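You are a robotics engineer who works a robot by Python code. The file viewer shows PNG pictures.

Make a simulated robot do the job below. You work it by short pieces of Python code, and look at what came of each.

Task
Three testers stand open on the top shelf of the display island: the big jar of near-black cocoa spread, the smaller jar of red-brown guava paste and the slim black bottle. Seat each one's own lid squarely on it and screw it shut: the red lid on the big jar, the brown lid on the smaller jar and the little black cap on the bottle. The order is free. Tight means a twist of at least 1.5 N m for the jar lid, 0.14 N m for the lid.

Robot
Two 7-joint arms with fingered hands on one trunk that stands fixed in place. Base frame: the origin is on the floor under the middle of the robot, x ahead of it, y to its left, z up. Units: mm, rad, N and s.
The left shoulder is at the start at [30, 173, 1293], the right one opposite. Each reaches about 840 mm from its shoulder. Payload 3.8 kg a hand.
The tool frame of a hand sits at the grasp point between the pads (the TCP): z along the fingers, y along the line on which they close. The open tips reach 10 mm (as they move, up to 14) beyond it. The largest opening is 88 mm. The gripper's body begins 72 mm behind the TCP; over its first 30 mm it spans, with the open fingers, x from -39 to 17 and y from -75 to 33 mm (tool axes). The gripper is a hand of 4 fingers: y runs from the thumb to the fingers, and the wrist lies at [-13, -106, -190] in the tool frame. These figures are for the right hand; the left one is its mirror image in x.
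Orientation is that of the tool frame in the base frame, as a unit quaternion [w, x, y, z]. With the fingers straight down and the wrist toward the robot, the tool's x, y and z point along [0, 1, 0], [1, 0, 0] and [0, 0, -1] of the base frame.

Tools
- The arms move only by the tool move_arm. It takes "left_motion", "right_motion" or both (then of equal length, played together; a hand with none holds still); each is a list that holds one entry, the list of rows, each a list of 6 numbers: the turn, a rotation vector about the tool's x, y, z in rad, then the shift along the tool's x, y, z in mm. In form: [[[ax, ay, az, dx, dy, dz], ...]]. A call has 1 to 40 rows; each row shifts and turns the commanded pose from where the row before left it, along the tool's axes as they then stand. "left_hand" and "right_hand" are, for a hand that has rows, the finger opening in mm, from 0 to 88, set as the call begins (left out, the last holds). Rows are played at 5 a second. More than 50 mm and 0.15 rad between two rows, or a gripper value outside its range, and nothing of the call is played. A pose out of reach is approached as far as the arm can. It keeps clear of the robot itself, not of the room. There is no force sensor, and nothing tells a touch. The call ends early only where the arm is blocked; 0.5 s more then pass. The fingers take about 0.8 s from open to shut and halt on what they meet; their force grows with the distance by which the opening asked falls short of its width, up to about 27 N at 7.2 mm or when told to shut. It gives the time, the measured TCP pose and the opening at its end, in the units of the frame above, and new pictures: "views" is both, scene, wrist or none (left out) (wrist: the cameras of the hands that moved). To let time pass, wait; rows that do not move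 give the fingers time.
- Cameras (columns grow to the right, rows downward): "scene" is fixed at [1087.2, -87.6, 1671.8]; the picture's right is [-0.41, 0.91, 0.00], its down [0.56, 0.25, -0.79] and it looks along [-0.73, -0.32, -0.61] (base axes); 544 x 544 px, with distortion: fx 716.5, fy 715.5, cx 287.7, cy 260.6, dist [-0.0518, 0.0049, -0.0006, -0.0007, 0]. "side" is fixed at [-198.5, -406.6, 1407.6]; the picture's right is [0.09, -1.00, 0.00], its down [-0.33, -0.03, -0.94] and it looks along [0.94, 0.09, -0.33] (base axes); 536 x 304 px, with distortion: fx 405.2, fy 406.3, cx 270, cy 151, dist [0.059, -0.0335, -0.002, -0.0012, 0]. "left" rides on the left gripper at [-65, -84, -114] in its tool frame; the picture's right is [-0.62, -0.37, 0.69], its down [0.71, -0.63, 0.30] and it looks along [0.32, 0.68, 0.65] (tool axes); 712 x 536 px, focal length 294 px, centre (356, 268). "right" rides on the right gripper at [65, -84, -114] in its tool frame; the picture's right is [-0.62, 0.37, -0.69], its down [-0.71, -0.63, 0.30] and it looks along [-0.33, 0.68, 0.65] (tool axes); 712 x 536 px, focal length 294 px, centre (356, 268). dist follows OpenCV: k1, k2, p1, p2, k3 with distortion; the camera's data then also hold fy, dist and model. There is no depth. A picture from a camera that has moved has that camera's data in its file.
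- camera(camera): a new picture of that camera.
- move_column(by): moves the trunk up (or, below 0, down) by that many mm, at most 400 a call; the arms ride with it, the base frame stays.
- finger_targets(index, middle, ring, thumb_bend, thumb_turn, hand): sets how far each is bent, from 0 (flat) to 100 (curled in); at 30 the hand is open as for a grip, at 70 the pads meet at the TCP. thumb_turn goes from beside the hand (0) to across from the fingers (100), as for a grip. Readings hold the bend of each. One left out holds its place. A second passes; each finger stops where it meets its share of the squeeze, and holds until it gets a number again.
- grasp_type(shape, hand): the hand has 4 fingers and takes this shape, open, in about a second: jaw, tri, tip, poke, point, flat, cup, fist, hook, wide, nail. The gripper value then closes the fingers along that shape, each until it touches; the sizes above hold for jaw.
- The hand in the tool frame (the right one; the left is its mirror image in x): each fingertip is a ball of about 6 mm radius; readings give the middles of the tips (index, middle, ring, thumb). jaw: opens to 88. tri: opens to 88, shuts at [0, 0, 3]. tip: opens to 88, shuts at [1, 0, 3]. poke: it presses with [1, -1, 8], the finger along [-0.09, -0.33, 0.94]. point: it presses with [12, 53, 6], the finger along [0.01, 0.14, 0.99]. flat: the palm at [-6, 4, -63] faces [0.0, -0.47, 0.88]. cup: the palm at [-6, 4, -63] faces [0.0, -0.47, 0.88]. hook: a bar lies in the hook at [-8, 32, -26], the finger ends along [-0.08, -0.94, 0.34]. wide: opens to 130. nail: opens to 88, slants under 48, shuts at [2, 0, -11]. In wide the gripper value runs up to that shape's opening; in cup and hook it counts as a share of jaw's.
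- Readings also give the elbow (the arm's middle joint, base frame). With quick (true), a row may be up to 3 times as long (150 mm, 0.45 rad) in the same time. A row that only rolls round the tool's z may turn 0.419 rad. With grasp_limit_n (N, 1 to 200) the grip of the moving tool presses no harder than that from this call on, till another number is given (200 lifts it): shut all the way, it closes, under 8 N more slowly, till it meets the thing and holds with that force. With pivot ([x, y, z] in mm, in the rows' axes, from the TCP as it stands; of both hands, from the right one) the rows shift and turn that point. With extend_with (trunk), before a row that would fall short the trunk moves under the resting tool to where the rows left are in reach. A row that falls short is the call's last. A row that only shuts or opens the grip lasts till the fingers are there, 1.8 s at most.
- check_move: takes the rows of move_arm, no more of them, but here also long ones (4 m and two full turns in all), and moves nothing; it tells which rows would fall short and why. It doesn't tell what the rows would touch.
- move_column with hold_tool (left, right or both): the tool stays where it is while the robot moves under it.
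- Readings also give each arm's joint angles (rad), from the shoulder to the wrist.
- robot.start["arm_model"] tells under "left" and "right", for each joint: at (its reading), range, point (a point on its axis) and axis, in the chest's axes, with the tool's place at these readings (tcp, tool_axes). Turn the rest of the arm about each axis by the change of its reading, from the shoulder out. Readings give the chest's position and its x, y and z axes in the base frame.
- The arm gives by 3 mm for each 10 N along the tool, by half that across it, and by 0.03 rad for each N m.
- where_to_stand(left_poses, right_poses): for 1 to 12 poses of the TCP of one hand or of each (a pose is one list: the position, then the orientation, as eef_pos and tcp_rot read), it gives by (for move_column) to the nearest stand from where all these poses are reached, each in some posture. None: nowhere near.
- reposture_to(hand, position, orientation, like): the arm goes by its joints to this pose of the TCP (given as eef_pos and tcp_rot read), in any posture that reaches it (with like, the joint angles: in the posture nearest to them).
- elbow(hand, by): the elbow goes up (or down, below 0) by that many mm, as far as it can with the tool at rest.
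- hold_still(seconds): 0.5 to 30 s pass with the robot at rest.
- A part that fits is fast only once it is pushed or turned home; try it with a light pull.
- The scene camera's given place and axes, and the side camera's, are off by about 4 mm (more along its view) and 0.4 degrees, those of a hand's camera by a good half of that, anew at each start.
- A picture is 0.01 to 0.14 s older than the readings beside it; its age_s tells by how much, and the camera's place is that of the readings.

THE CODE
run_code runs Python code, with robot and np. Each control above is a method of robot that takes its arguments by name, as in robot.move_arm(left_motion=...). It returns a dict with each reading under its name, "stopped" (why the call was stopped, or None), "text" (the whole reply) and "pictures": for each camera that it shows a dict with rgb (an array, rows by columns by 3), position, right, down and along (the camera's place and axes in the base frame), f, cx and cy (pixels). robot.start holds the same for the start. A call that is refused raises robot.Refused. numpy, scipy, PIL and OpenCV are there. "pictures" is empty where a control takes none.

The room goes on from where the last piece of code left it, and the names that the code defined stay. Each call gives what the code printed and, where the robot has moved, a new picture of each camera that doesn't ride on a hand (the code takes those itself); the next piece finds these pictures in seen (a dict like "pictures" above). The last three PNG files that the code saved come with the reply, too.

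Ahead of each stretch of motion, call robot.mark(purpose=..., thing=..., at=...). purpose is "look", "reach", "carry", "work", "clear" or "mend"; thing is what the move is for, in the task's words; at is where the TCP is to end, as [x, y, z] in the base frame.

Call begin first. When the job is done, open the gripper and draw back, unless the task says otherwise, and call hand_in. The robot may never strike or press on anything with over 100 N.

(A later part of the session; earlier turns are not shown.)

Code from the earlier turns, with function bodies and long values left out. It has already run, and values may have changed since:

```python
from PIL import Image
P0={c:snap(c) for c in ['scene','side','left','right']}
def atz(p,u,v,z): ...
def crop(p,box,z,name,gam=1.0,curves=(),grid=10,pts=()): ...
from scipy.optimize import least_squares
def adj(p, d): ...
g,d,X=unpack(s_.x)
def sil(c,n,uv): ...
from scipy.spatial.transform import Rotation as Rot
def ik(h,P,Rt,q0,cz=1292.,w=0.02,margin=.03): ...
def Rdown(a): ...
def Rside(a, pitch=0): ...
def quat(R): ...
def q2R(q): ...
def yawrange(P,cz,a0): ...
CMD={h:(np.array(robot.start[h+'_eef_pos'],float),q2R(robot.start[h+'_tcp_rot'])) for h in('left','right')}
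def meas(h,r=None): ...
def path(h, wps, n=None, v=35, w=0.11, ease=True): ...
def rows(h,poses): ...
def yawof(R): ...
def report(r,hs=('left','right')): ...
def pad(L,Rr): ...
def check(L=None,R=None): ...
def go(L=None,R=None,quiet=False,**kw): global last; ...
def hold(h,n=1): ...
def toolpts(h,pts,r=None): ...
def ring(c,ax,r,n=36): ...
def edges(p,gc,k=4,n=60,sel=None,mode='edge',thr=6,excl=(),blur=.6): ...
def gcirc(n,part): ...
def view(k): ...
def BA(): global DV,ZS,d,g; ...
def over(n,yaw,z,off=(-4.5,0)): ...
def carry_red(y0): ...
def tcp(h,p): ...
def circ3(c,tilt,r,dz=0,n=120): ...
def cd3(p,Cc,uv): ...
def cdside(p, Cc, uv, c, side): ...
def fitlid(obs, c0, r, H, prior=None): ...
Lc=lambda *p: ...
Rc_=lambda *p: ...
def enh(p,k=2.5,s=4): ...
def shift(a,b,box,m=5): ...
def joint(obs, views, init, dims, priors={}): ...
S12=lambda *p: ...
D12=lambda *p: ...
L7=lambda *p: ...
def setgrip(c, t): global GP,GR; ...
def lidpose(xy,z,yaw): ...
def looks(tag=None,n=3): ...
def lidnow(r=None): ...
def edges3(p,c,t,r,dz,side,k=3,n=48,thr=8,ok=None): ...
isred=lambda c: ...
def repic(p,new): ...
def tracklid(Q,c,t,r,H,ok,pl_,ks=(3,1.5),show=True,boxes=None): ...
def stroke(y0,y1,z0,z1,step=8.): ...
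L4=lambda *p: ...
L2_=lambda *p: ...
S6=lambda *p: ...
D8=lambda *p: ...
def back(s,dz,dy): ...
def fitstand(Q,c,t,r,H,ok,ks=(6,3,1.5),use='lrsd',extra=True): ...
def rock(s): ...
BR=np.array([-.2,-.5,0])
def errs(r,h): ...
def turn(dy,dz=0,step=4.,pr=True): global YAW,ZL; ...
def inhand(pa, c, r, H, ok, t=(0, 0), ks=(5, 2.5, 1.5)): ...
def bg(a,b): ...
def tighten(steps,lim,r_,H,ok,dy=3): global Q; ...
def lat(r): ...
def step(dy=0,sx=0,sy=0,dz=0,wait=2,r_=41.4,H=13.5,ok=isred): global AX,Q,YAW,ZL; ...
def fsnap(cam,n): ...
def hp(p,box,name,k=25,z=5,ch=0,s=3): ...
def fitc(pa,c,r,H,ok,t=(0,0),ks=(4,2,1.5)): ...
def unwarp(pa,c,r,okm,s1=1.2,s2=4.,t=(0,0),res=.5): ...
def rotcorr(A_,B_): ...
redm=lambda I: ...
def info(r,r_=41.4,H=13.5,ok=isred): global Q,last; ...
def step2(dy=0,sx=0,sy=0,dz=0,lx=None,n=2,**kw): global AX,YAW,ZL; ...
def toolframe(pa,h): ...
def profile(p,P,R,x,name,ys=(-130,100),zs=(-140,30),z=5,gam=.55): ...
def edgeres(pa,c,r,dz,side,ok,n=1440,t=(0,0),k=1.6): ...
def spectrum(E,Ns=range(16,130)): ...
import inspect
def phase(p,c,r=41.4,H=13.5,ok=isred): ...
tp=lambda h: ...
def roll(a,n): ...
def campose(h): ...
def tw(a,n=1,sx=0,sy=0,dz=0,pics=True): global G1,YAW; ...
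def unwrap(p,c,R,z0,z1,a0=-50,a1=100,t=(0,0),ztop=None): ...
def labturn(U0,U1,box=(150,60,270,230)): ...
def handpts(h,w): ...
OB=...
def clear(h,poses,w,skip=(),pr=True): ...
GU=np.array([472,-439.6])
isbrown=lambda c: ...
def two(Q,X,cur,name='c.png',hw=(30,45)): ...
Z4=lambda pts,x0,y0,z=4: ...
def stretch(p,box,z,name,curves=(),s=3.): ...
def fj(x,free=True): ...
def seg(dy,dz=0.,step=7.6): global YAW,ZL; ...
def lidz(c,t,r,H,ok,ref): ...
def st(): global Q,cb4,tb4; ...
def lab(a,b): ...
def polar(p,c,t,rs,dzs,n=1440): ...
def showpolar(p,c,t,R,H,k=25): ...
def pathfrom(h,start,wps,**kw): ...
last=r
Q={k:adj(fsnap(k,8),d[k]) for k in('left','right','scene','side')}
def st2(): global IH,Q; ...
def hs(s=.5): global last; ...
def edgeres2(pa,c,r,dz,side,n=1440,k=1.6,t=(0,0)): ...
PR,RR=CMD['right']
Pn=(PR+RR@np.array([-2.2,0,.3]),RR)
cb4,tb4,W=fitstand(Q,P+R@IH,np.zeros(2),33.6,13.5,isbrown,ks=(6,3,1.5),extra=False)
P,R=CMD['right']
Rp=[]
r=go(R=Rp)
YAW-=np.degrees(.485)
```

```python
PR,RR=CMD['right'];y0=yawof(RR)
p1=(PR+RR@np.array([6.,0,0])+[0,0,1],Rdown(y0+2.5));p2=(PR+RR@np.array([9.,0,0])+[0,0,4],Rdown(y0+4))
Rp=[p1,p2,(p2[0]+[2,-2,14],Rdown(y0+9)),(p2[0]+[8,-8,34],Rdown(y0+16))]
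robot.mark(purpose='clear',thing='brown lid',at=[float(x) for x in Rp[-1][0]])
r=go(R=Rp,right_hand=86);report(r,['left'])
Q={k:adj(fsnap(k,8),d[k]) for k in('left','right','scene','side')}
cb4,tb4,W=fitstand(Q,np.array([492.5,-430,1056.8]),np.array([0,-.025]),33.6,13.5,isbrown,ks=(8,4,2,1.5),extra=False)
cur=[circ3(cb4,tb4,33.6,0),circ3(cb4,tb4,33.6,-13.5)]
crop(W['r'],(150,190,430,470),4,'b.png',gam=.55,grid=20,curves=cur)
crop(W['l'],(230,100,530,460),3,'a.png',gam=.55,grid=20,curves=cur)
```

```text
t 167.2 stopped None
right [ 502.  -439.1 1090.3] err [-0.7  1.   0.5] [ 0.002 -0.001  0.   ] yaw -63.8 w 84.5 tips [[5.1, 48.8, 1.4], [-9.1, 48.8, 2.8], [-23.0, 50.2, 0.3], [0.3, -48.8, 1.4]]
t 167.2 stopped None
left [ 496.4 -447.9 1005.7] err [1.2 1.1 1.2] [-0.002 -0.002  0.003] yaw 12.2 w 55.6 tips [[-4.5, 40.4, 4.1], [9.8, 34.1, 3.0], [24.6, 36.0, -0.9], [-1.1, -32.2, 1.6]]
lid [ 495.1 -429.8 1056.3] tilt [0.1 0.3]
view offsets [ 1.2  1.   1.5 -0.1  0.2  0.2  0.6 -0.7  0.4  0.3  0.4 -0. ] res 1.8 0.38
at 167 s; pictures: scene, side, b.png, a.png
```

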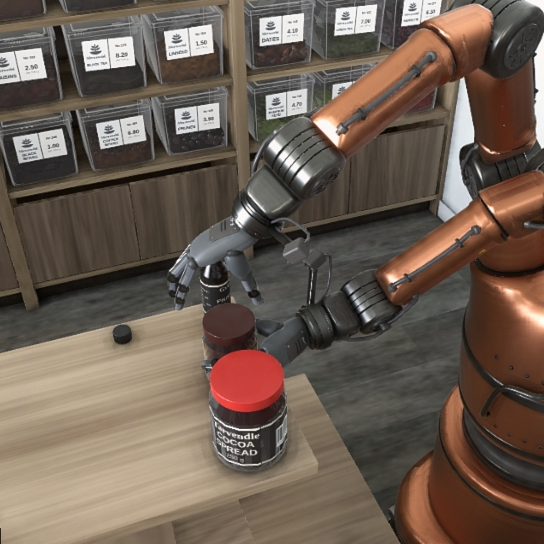

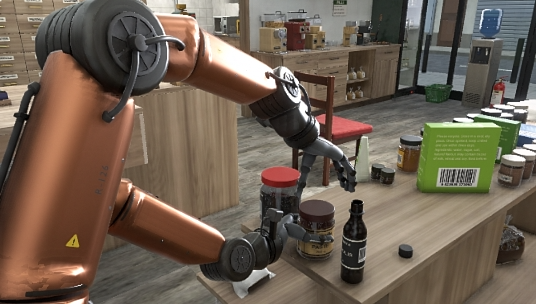

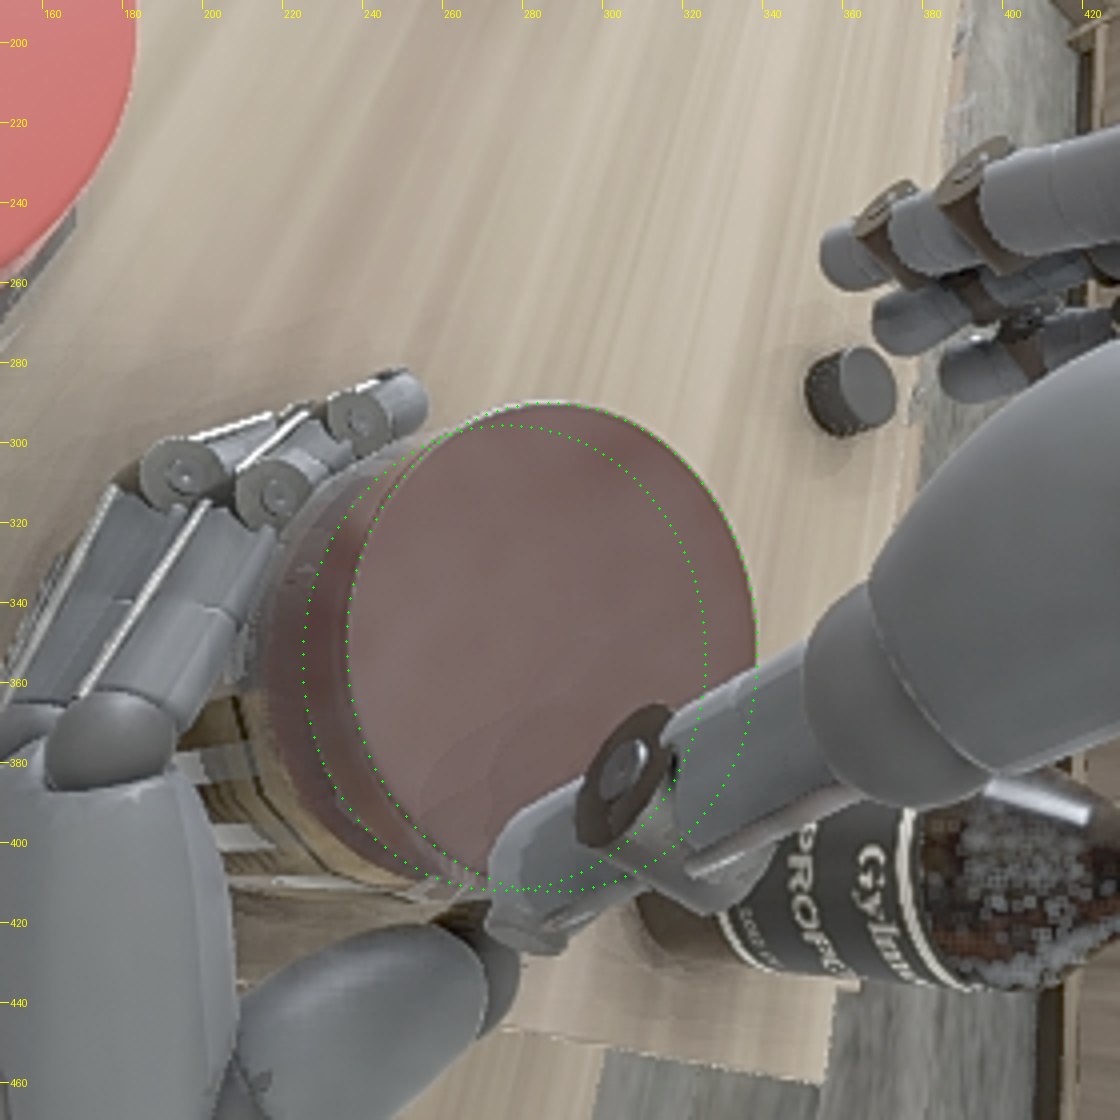

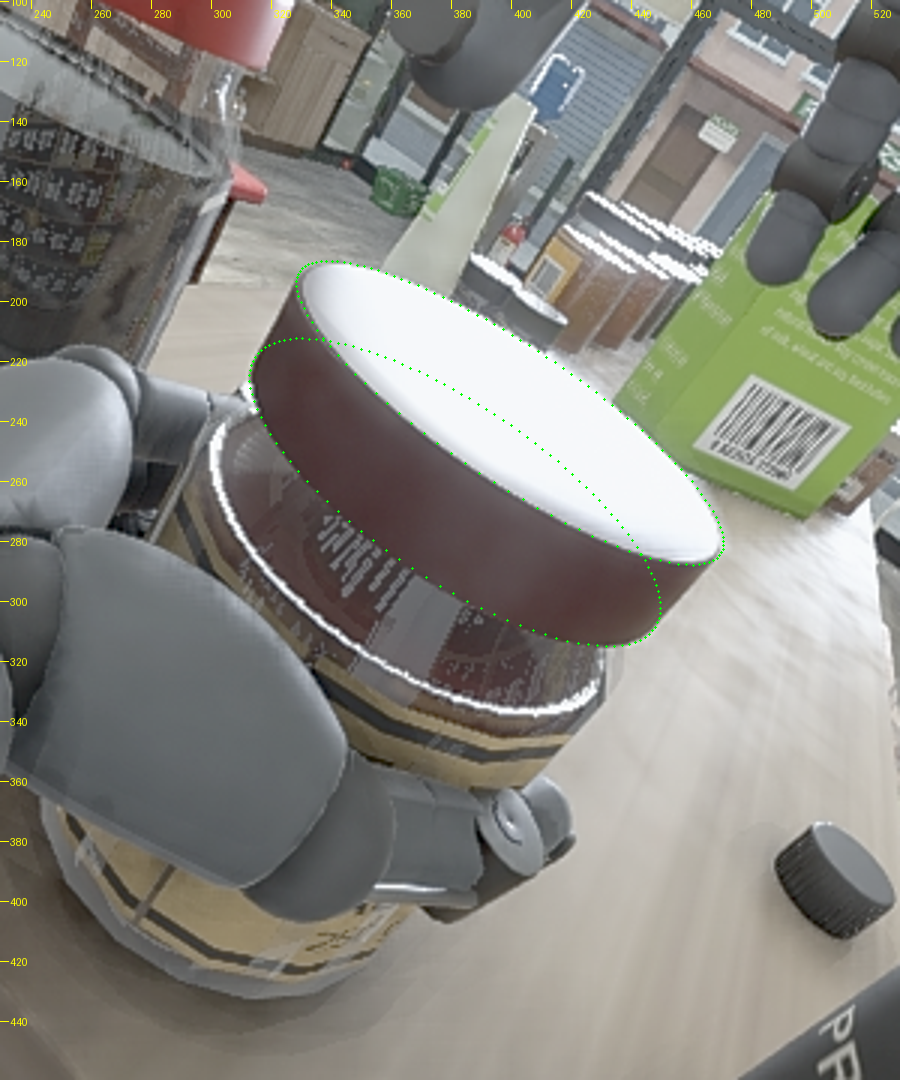

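```python
GUA=cb4.copy();OB['guava']=[(*GUA[:2],36,961,1057)];OB.pop('brown',None)
P0d=dict(Q['side']);P0d['rgb']=P0['side']['rgb'];P0d.pop('f32',None)
V0=unwrap(P0d,[*GU,1056],35.5,965,1030,a0=110,a1=260);V1=unwrap(Q['side'],GUA,35.5,965,1030,a0=110,a1=260)
Image.fromarray(np.vstack([V0,V1])).resize((1200,1040)).save('a.png')
BO=np.array([415.8,-493.3]);CP=np.array([499.4,-603.3])
for hh in(-78,-70):
    Rb=Rside(hh,10);Pbo=np.r_[BO,1044.]+7*Rb[:,2]-[2.5,.5,1]
    Lq=[(Pbo-s*Rb[:,2],Rb) for s in np.linspace(70,0,8)];clear('left',Lq,60);check(L=[Lq[0],Lq[-1]])
for y in(10,20,30,40,-90):
    ps=[(np.r_[CP,972.],Rdown(y)),(np.r_[CP,1040.],Rdown(y))];print(y,end=' ');clear('right',ps,44);print(robot.check_move(right_motion=[rows('right',ps)])['text'].split('\n')[0])
```

```text
left {'guava': (13.3, 3, 13), 'bottle': (6.1, 7, 4)}
every row is in reach
left fingertips at the last pose, as now bent (base frame): [[456.0, -497.0, 1047.0], [450.0, -495.0, 1033.0], [451.0, -489.0, 1019.0], [385.0, -509.0, 1043.0]]
left {'guava': (18.7, 4, 3), 'bottle': (6.3, 7, 4)}
every row is in reach
left fingertips at the last pose, as now bent (base frame): [[456.0, -491.0, 1047.0], [450.0, -490.0, 1033.0], [450.0, -484.0, 1019.0], [388.0, -513.0, 1043.0]]
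10 right {'bottle': (24.9, 0, 46), 'cap': (7.7, 0, 31), 'shelf': (1.6, 0)}
every row is in reach
20 right {'bottle': (41.7, 0, 46), 'cap': (7.7, 0, 31), 'shelf': (1.6, 0)}
every row is in reach
30 right {'cap': (7.7, 0, 31), 'shelf': (1.6, 0)}
right hand would fall short: row 1, 2 (row 1: the arm is stretched; short by 3.0 mm and 0.017 rad; the last pose is in reach with the trunk moved by 100.0 mm; with extend_with the robot looks for a place from which the rows are in reach)
40 right {'cap': (7.7, 0, 31), 'shelf': (1.6, 0)}
right hand would fall short: row 1, 2 (row 1: the arm is stretched; short by 15.0 mm and 0.122 rad; no clear posture reaches the last pose from here; it does with the tool turned by [-0.401, -0.332, 0.0] rad about the base axes; with extend_with the robot looks for a place from which the rows are in reach)
-90 right {'bottle': (21.6, 0, 44), 'cap': (7.7, 0, 31), 'shelf': (1.6, 0)}
every row is in reach
at 167 s; pictures: scene, side, a.png
```

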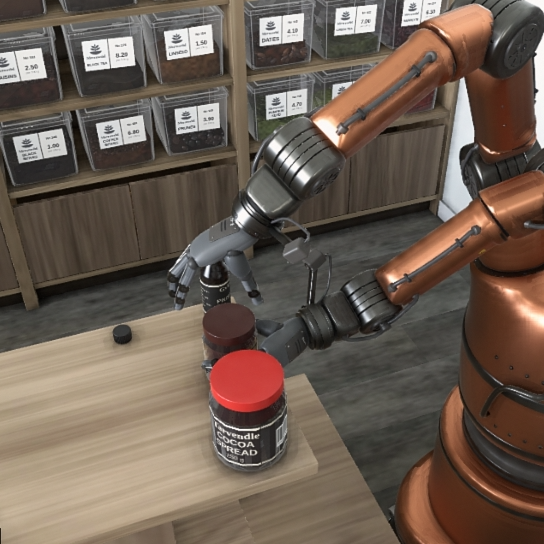

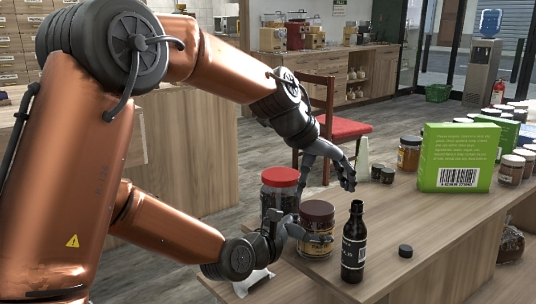

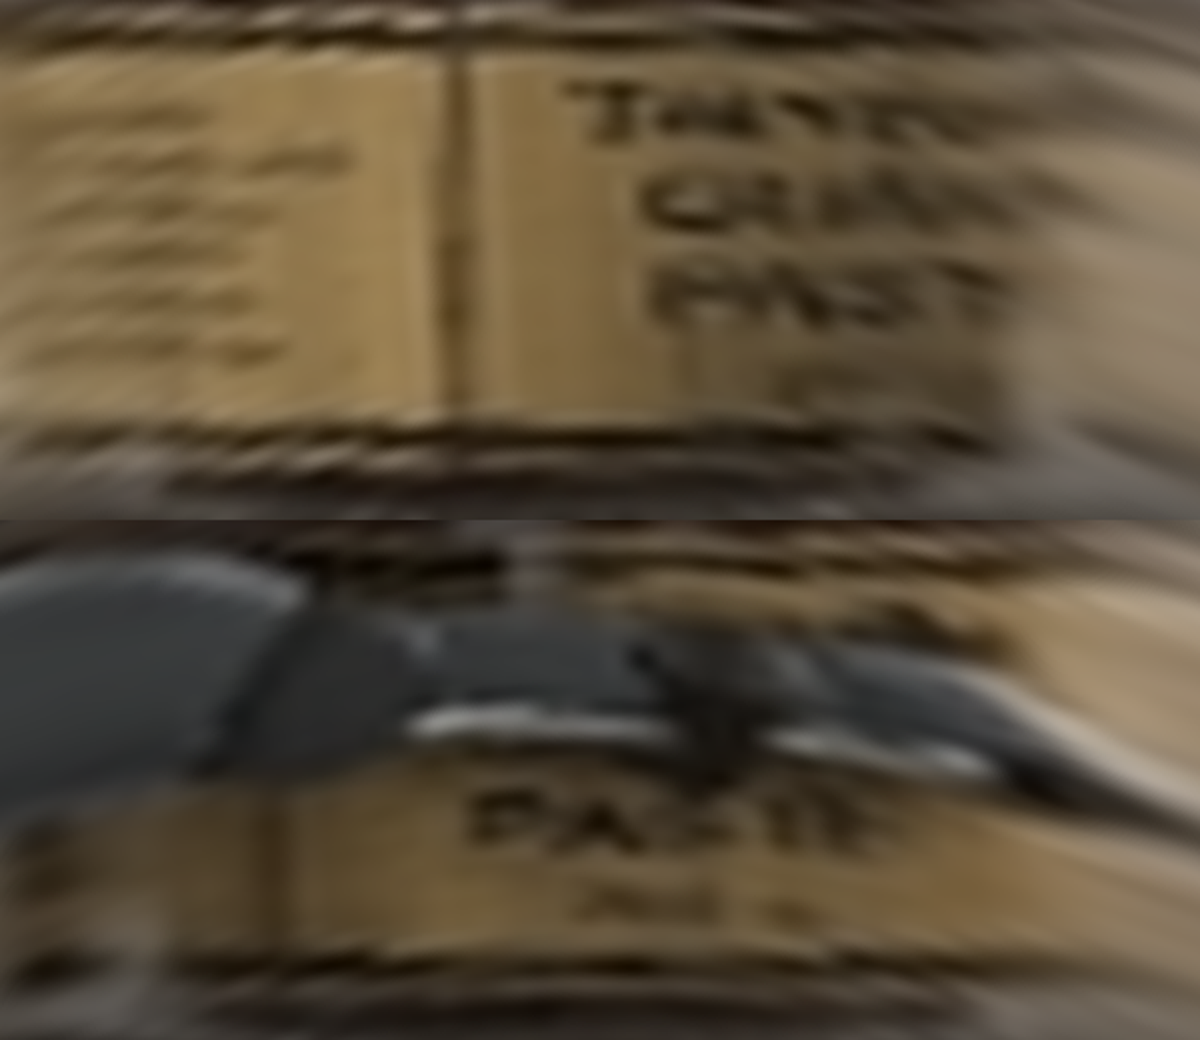

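```python
robot.mark(purpose='reach',thing='black cap',at=[float(CP[0]),float(CP[1]),1000.])
r=robot.grasp_type(shape='tri',hand='right');last=r
PL,RL_=CMD['left'];piv=np.r_[GUA[:2]-[1.5,1.2],0]
def about(P,R,piv,a):
    M=Rot.from_rotvec([0,0,np.radians(a)]).as_matrix();return (piv+M@(P-piv),M@R)
L1=[about(PL,RL_,piv,a) for a in(2,6,9,10)]
YC=15.;GP=np.array([0.,0,-4.]);Pc=(np.r_[CP-BR[:2],972.3],Rdown(YC))
Rall=path('right',[([505,-500,1098],Rdown(-45)),([502,-570,1072],Rdown(-8)),(Pc[0]+[0,2,55],Rdown(12)),(Pc[0]+[0,0,30],Pc[1])],n=15)
Rb=Rside(-68,10);Pbo=np.r_[BO,1044.]+7*Rb[:,2]-[2.,1,1]
Pe,Re=L1[-1]
L2=[L1[-1]]+pathfrom('left',L1[-1],[(Pe-45*Re[:,2],Re),(Pe-82*Re[:,2]+[-8,0,5],Re),([420,-368,1040],Rb),(Pbo-75*Rb[:,2],Rb)],n=10)
clear('left',L1,72,skip=['guava']);clear('left',L2[1:],88);clear('right',Rall,60)
for i in range(len(L2)):clear('left',L2[i:i+1],88)
check(L1+L2,Rall)
```

```text
left {'cocoa': (34.9, 0, 26), 'bottle': (25.1, 0, 30), 'shelf': (13.1, 3)}
left {'cocoa': (20.2, 1, 23), 'guava': (0.4, 0, 5), 'bottle': (21.5, 0, 30), 'shelf': (14.4, 0)}
right {'guava': (26.7, 0, 30), 'bottle': (34.5, 13, 46), 'cap': (26.5, 14, 30), 'shelf': (31.9, 14)}
left {'cocoa': (28.2, 0, 24), 'guava': (-6.2, 0, 7), 'bottle': (17.8, 0, 30), 'shelf': (13.1, 0)}
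left {'cocoa': (24.2, 0, 23), 'guava': (0.4, 0, 5), 'bottle': (21.5, 0, 30), 'shelf': (14.4, 0)}
left {'cocoa': (20.2, 0, 23), 'guava': (4.4, 0, 0), 'bottle': (32.1, 0, 30), 'shelf': (17.7, 0)}
left {'cocoa': (22.2, 0, 1), 'guava': (12.3, 0, 0), 'shelf': (22.8, 0)}
left {'cocoa': (29.4, 0, 0), 'guava': (27.6, 0, 0), 'shelf': (29.4, 0)}
left {'guava': (32.3, 0, 0)}
left {'guava': (38.6, 0, 0)}
left {'guava': (39.2, 0, 0)}
left {'guava': (29.8, 0, 0)}
left {'guava': (20.7, 0, 0)}
left {'guava': (17.6, 0, 0)}
every row is in reach
left fingertips at the last pose, as now bent (base frame): [[429.0, -421.0, 1060.0], [422.0, -420.0, 1046.0], [422.0, -415.0, 1032.0], [361.0, -445.0, 1055.0]]
right fingertips at the last pose, as now bent (base frame): [[545.0, -582.0, 1000.0], [549.0, -595.0, 999.0], [497.0, -624.0, 1044.0], [450.0, -614.0, 1001.0]]
at 168 s; pictures: scene, side
```

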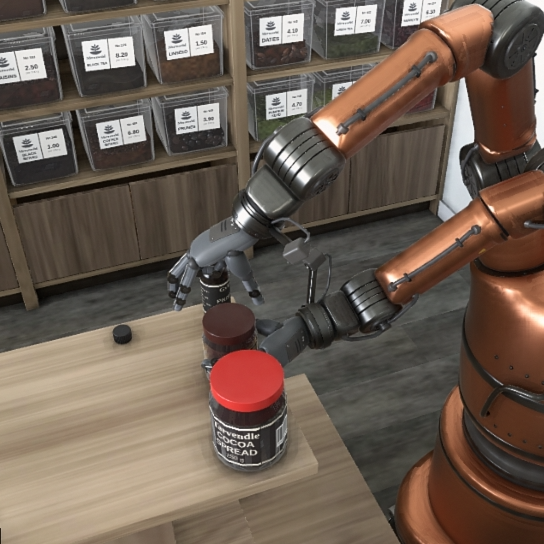

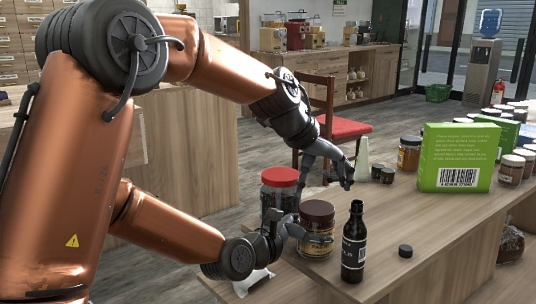

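```python
L2=[L1[-1]]+pathfrom('left',L1[-1],[(Pe-40*Re[:,2],Re),(Pe-72*Re[:,2]+[-8,0,6],Re),([418,-380,1040],Rb),(Pbo-72*Rb[:,2],Rb)],n=10)
o=clear('left',L2[3:],92)
robot.mark(purpose='mend',thing='guava jar',at=[float(x) for x in L1[-1][0]])
r=go(L1,Rall[:4],right_hand=50,quiet=True)
robot.mark(purpose='reach',thing='bottle and black cap',at=[float(x) for x in Rall[-1][0]])
r=go(L2,Rall[4:],left_hand=90)
print(campose('left'),campose('right'))
Q={k:adj(fsnap(k,8),d[k]) for k in('left','right','scene','side')}
cur=[circ3([*CP,976.6],(0,0),12.6,0),circ3([*CP,976.6],(0,0),12.6,-15),circ3([*BO,1109.5],(0,0),9.7,0),circ3([*BO,1054],(0,0),19.5,0),circ3([*BO,962],(0,0),19.5,0)]
crop(Q['right'],(220,240,420,440),5,'b.png',gam=.55,grid=20,curves=cur[:2])
crop(Q['left'],(230,100,630,500),3,'a.png',gam=.55,grid=20,curves=cur)
V1=unwrap(Q['side'],GUA,35.5,965,1030,a0=110,a1=260);print(labturn(V0,V1,box=(200,110,420,230)))
```

```text
left {'cocoa': (20.1, 0, 2), 'guava': (12.1, 0, 0), 'shelf': (22.5, 0)}
t 172.1 stopped None
left [ 391.4 -434.5 1054.5] err [1.6 0.4 0.2] [-0.004  0.001  0.003] yaw 22.2 w 91.3 tips [[-4.7, 51.6, 2.0], [9.7, 51.0, 2.7], [23.7, 51.2, -1.6], [0.0, -52.1, -0.4]]
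right [ 500.3 -601.3 1002.1] err [ 0.7  1.5 -0.2] [ 0.007  0.002 -0.001] yaw 15.0 w 50.2 tips [[7.2, 30.9, 2.9], [-7.1, 30.8, 2.7], [-20.6, -6.3, -46.2], [0.4, -32.5, 3.3]]
(array([ 2.4,  1.6, -1.5]), array([-0.004,  0.001,  0.003])) (array([ 0. ,  1.9, -0.3]), array([ 0.004, -0.001, -0.   ]))
(-2.0, 4.25, 0.37)
at 172 s; pictures: scene, side, b.png, a.png
```

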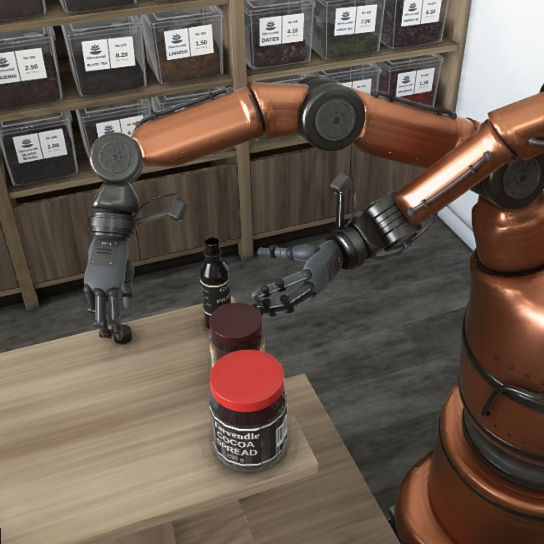

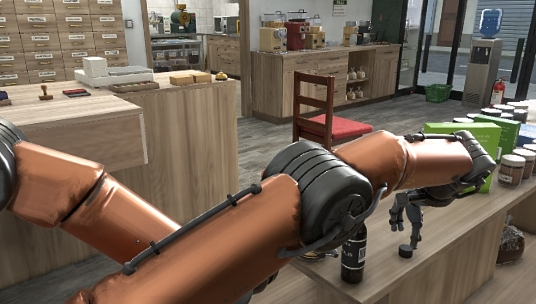

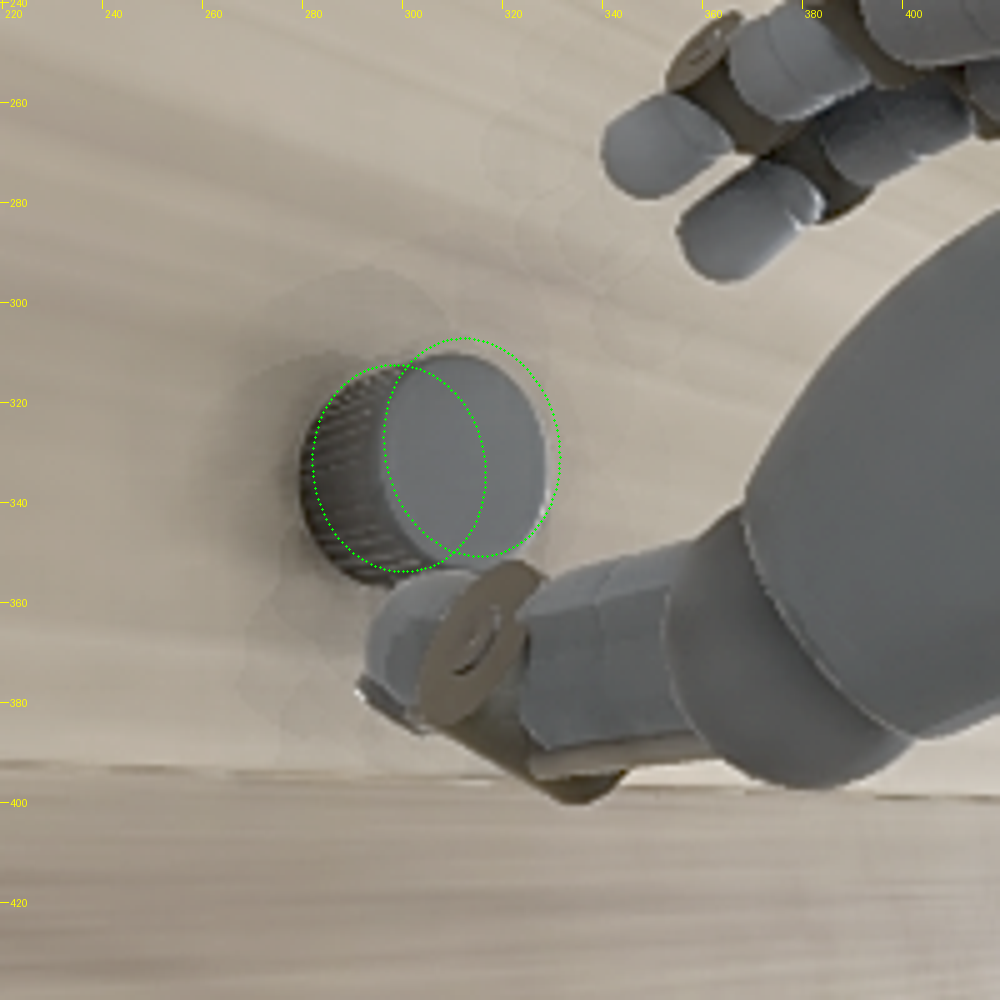

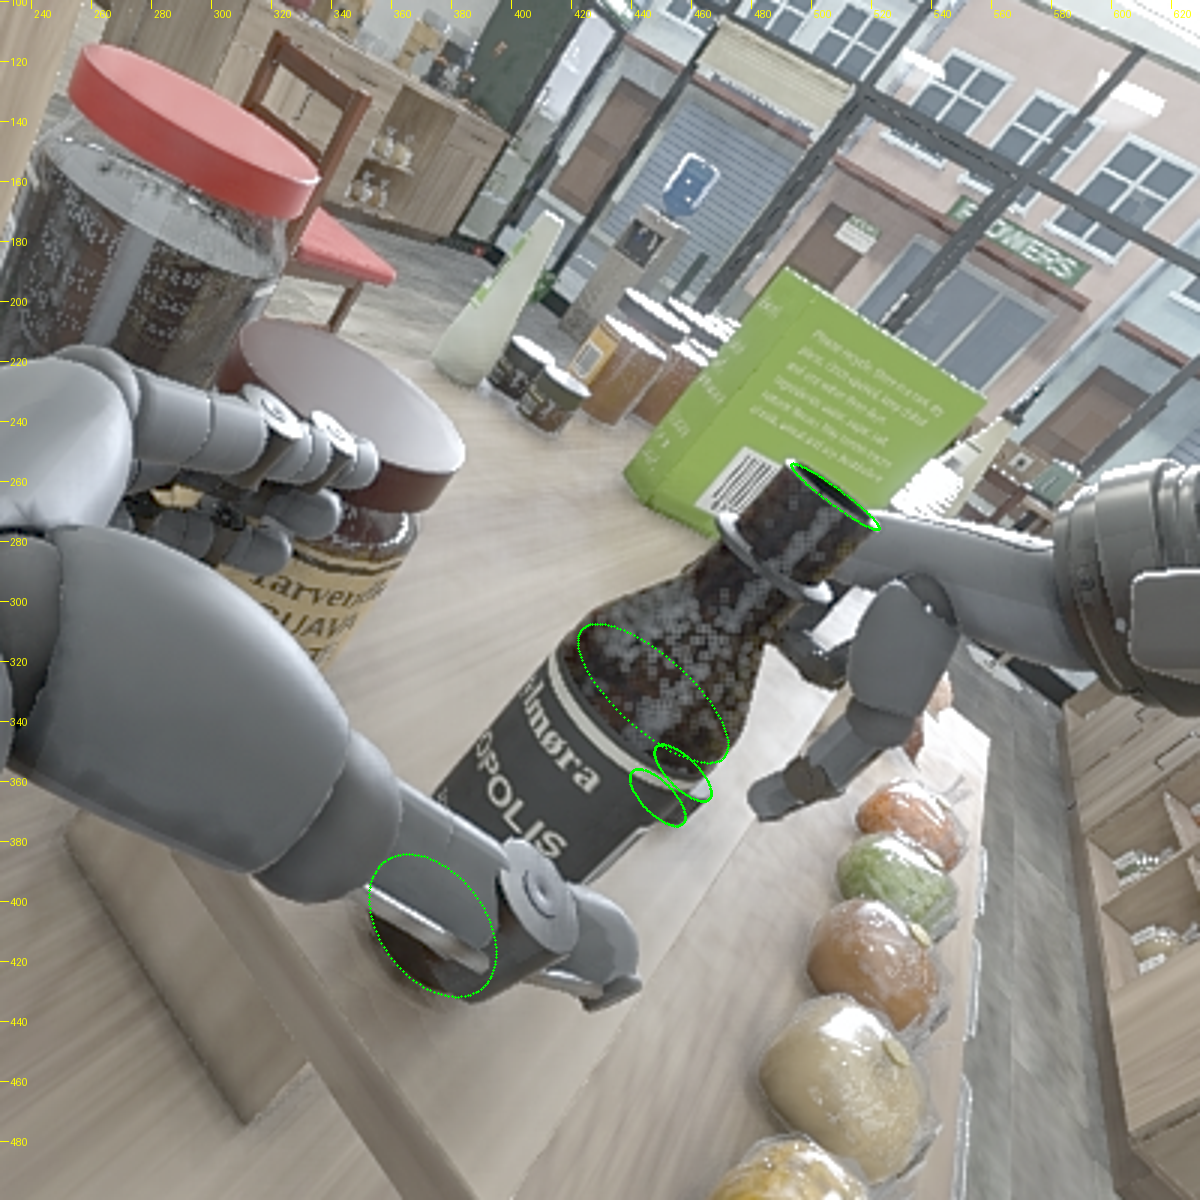

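```python
X0=atz(Q['scene'],np.array([[237,320.]]),1056.4) if False else None
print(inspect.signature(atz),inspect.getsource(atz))
cg,tg,W=fitstand(Q,np.array([490.,-419,1056.4]),np.zeros(2),33.6,13.5,isbrown,ks=(8,4,2,1.5),use='ls',extra=False)
print('guava',cg,'moved',np.linalg.norm(cg[:2]-GU),'edge',(cg[0]-586.6)*.706-(cg[1]+268)*.708)
isgrey=lambda c:abs(c[0]-c[2])<14 and c[1]<110
cc=fitc(Q['right'],np.r_[CP,976.6],12.6,15,isgrey,ks=(5,3,1.5));print(cc)
def fitxy(p,c,r,H,ok,ks=(5,3,1.5)):
    c=np.array(c,float)
    for k in ks:
        E=[(dz,sd,edges3(p,c,(0,0),r,dz,sd,k,ok=ok)) for dz,sd in((0,'far'),(-H,'near'))]
        f=lambda x:np.concatenate([cdside(p,circ3([x[0],x[1],c[2]],(0,0),r,dz),uv,None,sd) for dz,sd,uv in E if len(uv)])
        c[:2]=least_squares(f,c[:2],loss='soft_l1',f_scale=.5).x
    return c
cc=fitxy(Q['right'],np.r_[CP,976.6],12.6,15,isgrey);P,R=toolframe(Q['right'],'right');print(cc,P,R.T@(cc-P))
cur=[circ3(cg,tg,33.6,0),circ3(cg,tg,33.6,-13.5)]
crop(Q['scene'],(180,230,330,400),6,'a.png',gam=.6,grid=20,curves=cur)
crop(Q['right'],(250,280,360,390),8,'b.png',gam=.55,grid=20,curves=[circ3(cc,(0,0),12.6,0),circ3(cc,(0,0),12.6,-15)])
```

```text
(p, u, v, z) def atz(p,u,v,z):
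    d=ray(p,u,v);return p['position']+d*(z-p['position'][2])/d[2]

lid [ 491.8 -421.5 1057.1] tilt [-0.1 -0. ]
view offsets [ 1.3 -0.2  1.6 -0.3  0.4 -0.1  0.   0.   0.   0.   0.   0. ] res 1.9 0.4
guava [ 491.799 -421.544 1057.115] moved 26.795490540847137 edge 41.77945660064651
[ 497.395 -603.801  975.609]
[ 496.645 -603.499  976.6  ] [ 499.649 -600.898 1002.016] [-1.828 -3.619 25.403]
at 172 s; pictures: a.png, b.png
```

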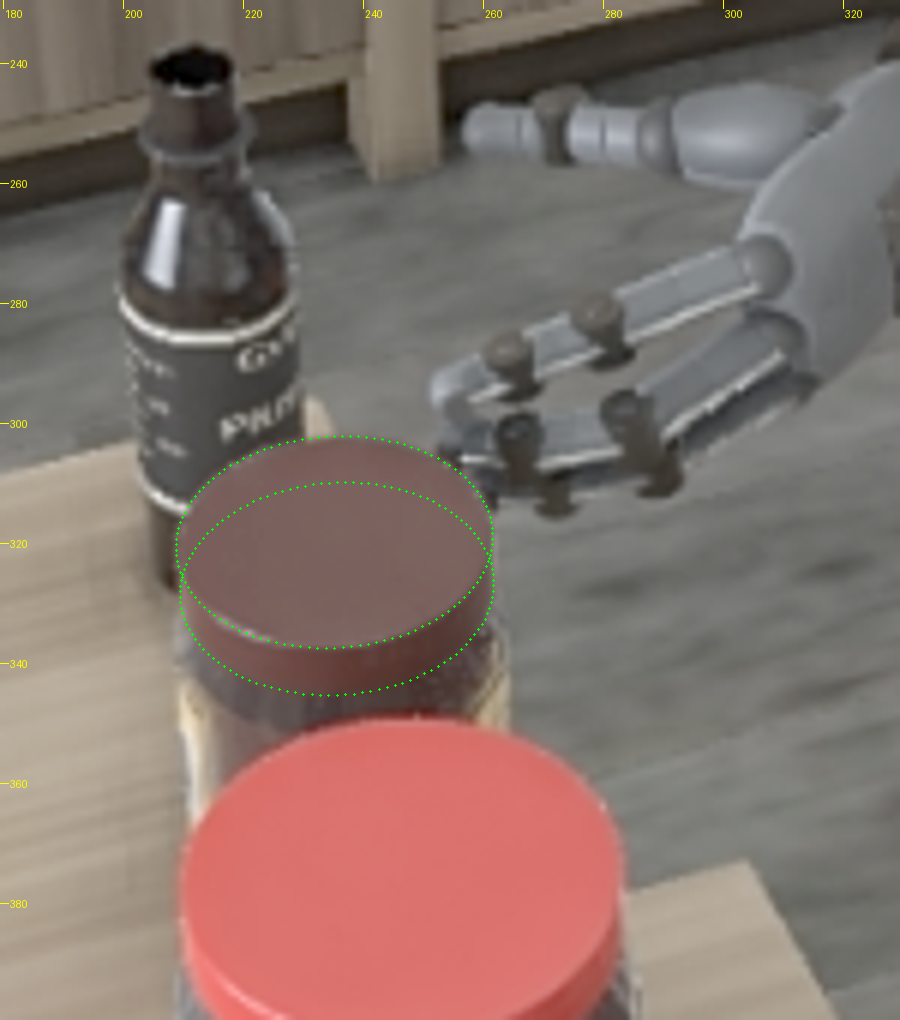

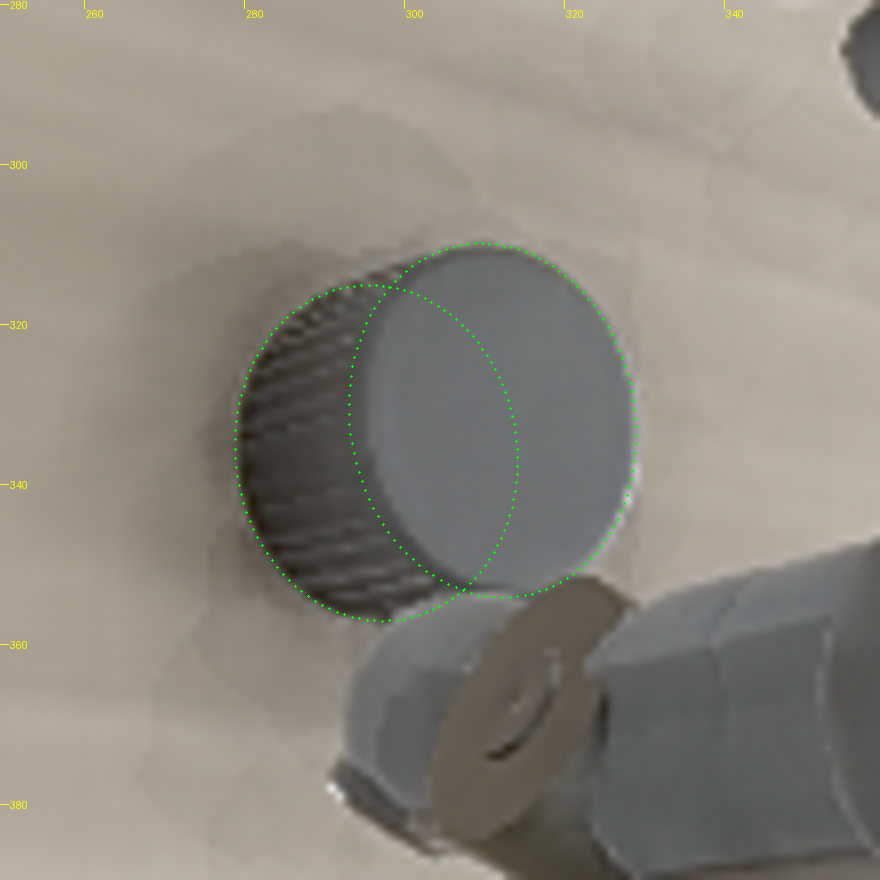

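```python
GUA=cg.copy();OB['guava']=[(*GUA[:2],36,961,1057)]
PR,RR=CMD['right'];Pc=(PR+RR@np.array([-1.7,-2.1,29.8]),RR)
Pbo=np.r_[BO,1043.]+6*Rb[:,2]-[2.,1,0]
Lp=path('left',[(Pbo,Rb)],n=6);Rp=path('right',[Pc],n=5)
o=clear('left',Lp,62);clear('left',Lp[:1],90)
if o['guava'][0]>8:
    robot.mark(purpose='reach',thing='bottle and black cap',at=[float(x) for x in Pc[0]])
    r=go(Lp,Rp,left_hand=60,right_hand=42)
    print(campose('left'),campose('right'))
    Q={k:adj(fsnap(k,8),d[k]) for k in('left','right','scene','side')}
    P,R=toolframe(Q['right'],'right');cc=fitxy(Q['right'],cc,12.6,15,isgrey);print(cc,R.T@(cc-P))
    cur=[circ3([*BO,1109.5],(0,0),9.7,0),circ3([*BO,1092],(0,0),12.5,0),circ3([*BO,1054],(0,0),19.5,0),circ3([*BO,962],(0,0),19.5,0)]
    crop(Q['right'],(260,240,420,400),6,'b.png',gam=.55,grid=20,curves=[circ3(cc,(0,0),12.6,0),circ3(cc,(0,0),12.6,-15)])
    crop(Q['left'],(230,130,530,460),3,'a.png',gam=.55,grid=20,curves=cur)
```

```text
left {'guava': (18.6, 2, 3), 'bottle': (7.6, 5, 4)}
left {'guava': (8.3, 0, 0)}
t 173.7 stopped None
left [ 420.2 -499.8 1041.8] err [ 4.2 -0.  -0.2] [-0.004  0.001  0.003] yaw 22.2 w 52.2 tips [[-5.0, 31.5, 3.9], [9.7, 33.4, 3.9], [22.8, 35.9, -0.4], [-0.3, -28.1, 2.8]]
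right [ 497.7 -602.9  972.5] err [-0.3  2.1  0. ] [ 0.008  0.004 -0.001] yaw 15.0 w 41.9 tips [[6.6, 27.6, 3.4], [-6.8, 26.6, 2.8], [-20.6, -6.3, -46.2], [-0.2, -28.4, 2.0]]
(array([ 3.8,  0.4, -0.1]), array([-0.004,  0.   ,  0.004])) (array([ 0.4,  1.1, -0.8]), array([ 0.005, -0.   , -0.002]))
[ 497.001 -603.657  976.6  ] [ 0.613 -1.212 -4.842]
at 174 s; pictures: scene, side, b.png, a.png
```

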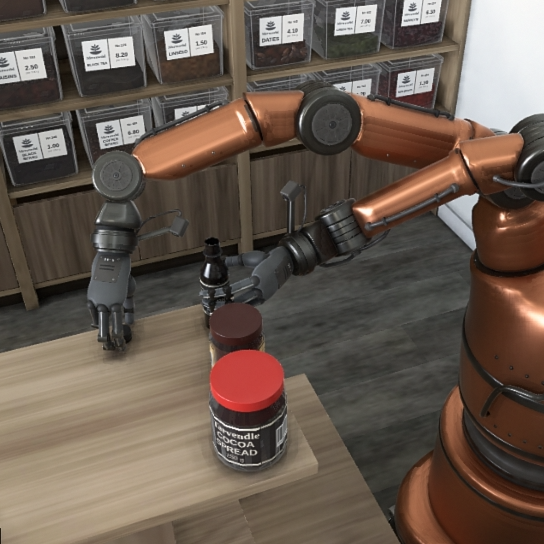

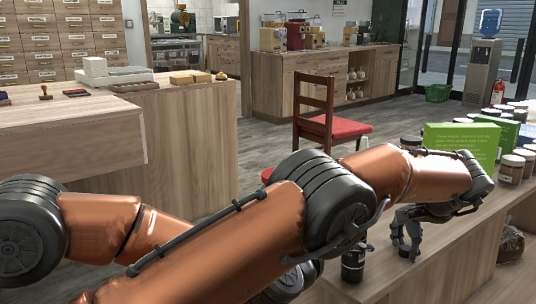

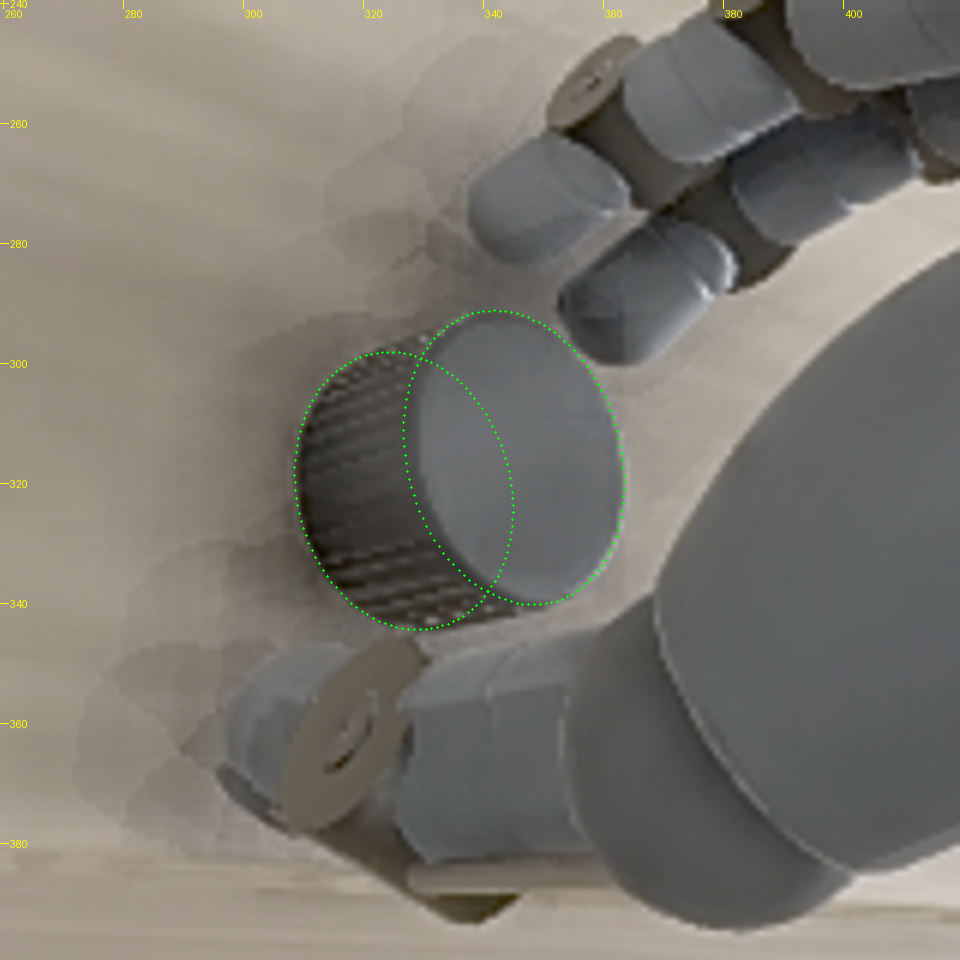

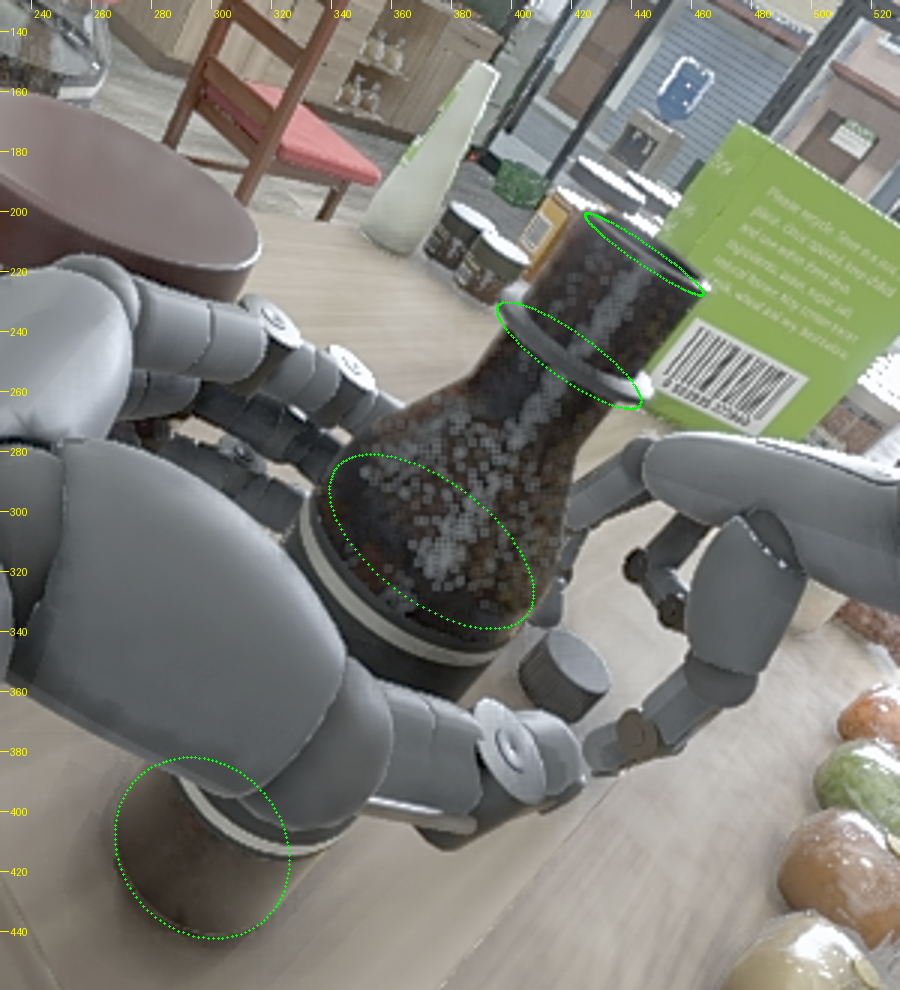

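```python
robot.mark(purpose='reach',thing='black cap',at=[float(x) for x in CMD['right'][0]])
PR,RR=CMD['right']
r=go(R=[(PR+RR@np.array([.4,-.3,0]),RR)]*5,right_hand=8,grasp_limit_n=15);print(r['right_bend'],r['left_fingertips'],r['left_grip_width'])
Q={k:adj(fsnap(k,8),d[k]) for k in('left','right','scene','side')}
P,R=toolframe(Q['right'],'right');cc=fitxy(Q['right'],cc,12.6,15,isgrey,ks=(3,2,1.5));print(cc,R.T@(cc-P))
crop(Q['right'],(260,240,420,400),6,'b.png',gam=.55,grid=20,curves=[circ3(cc,(0,0),12.6,0),circ3(cc,(0,0),12.6,-15)])
crop(Q['left'],(380,300,480,400),8,'a.png',gam=.55,grid=20)
GP=np.array([0,-.3,-4.4]);GR=np.eye(3);YAW=72.
PR,RR=CMD['right']
Rp=path('right',[(PR+[-3,5,30],RR),([475,-570,1075],Rdown(20)),([440,-522,1136],Rdown(45)),lidpose(BO,1134,YAW)],v=30,w=.12)
clear('right',Rp,26,skip=['cap']);print(len(Rp));check(R=Rp)
St=[lidpose(BO,1113,y) for y in np.arange(72,-170,-8.)];clear('right',St,40,skip=['cap','bottle'])
print(robot.check_move(right_motion=[rows('right',Rp[3::4]+[Rp[-1]]+St[::2])])['text'])
```

```text
t 176.0 stopped None
right [ 497.7 -602.9  972.6] err [0.1 1.8 0.1] [ 0.008  0.004 -0.001] yaw 15.0 w 19.4 tips [[7.6, 14.1, 2.7], [-7.8, 15.1, 2.1], [-21.4, -4.8, -53.9], [0.7, -15.0, 1.9]]
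[63.0, 61.0, 100.0, 61.0, 100.0] [[-5.6, 34.7, 4.2], [9.4, 35.8, 3.5], [22.8, 35.9, -0.4], [-0.2, -37.3, 2.3]] 58.7
[ 498.077 -604.804  976.6  ] [-0.755 -0.552 -4.961]
right {'bottle': (10.1, 12, 0), 'shelf': (14.0, 0)}
13
every row is in reach
right fingertips at the last pose, as now bent (base frame): [[413.0, -476.0, 1127.0], [428.0, -479.0, 1127.0], [434.0, -503.0, 1184.0], [410.0, -506.0, 1128.0]]
right {}
right hand would fall short: row 20 (row 20: the arm would meet the other arm; short by 0.0 mm and 0.209 rad; the last pose is in reach with the trunk moved by 100.0 mm; with extend_with the robot looks for a place from which the rows are in reach)
right fingertips at the last pose, as now bent (base frame): [[403.0, -502.0, 1106.0], [397.0, -488.0, 1106.0], [415.0, -471.0, 1163.0], [430.0, -490.0, 1107.0]]
at 176 s; pictures: scene, side, b.png, a.png
```

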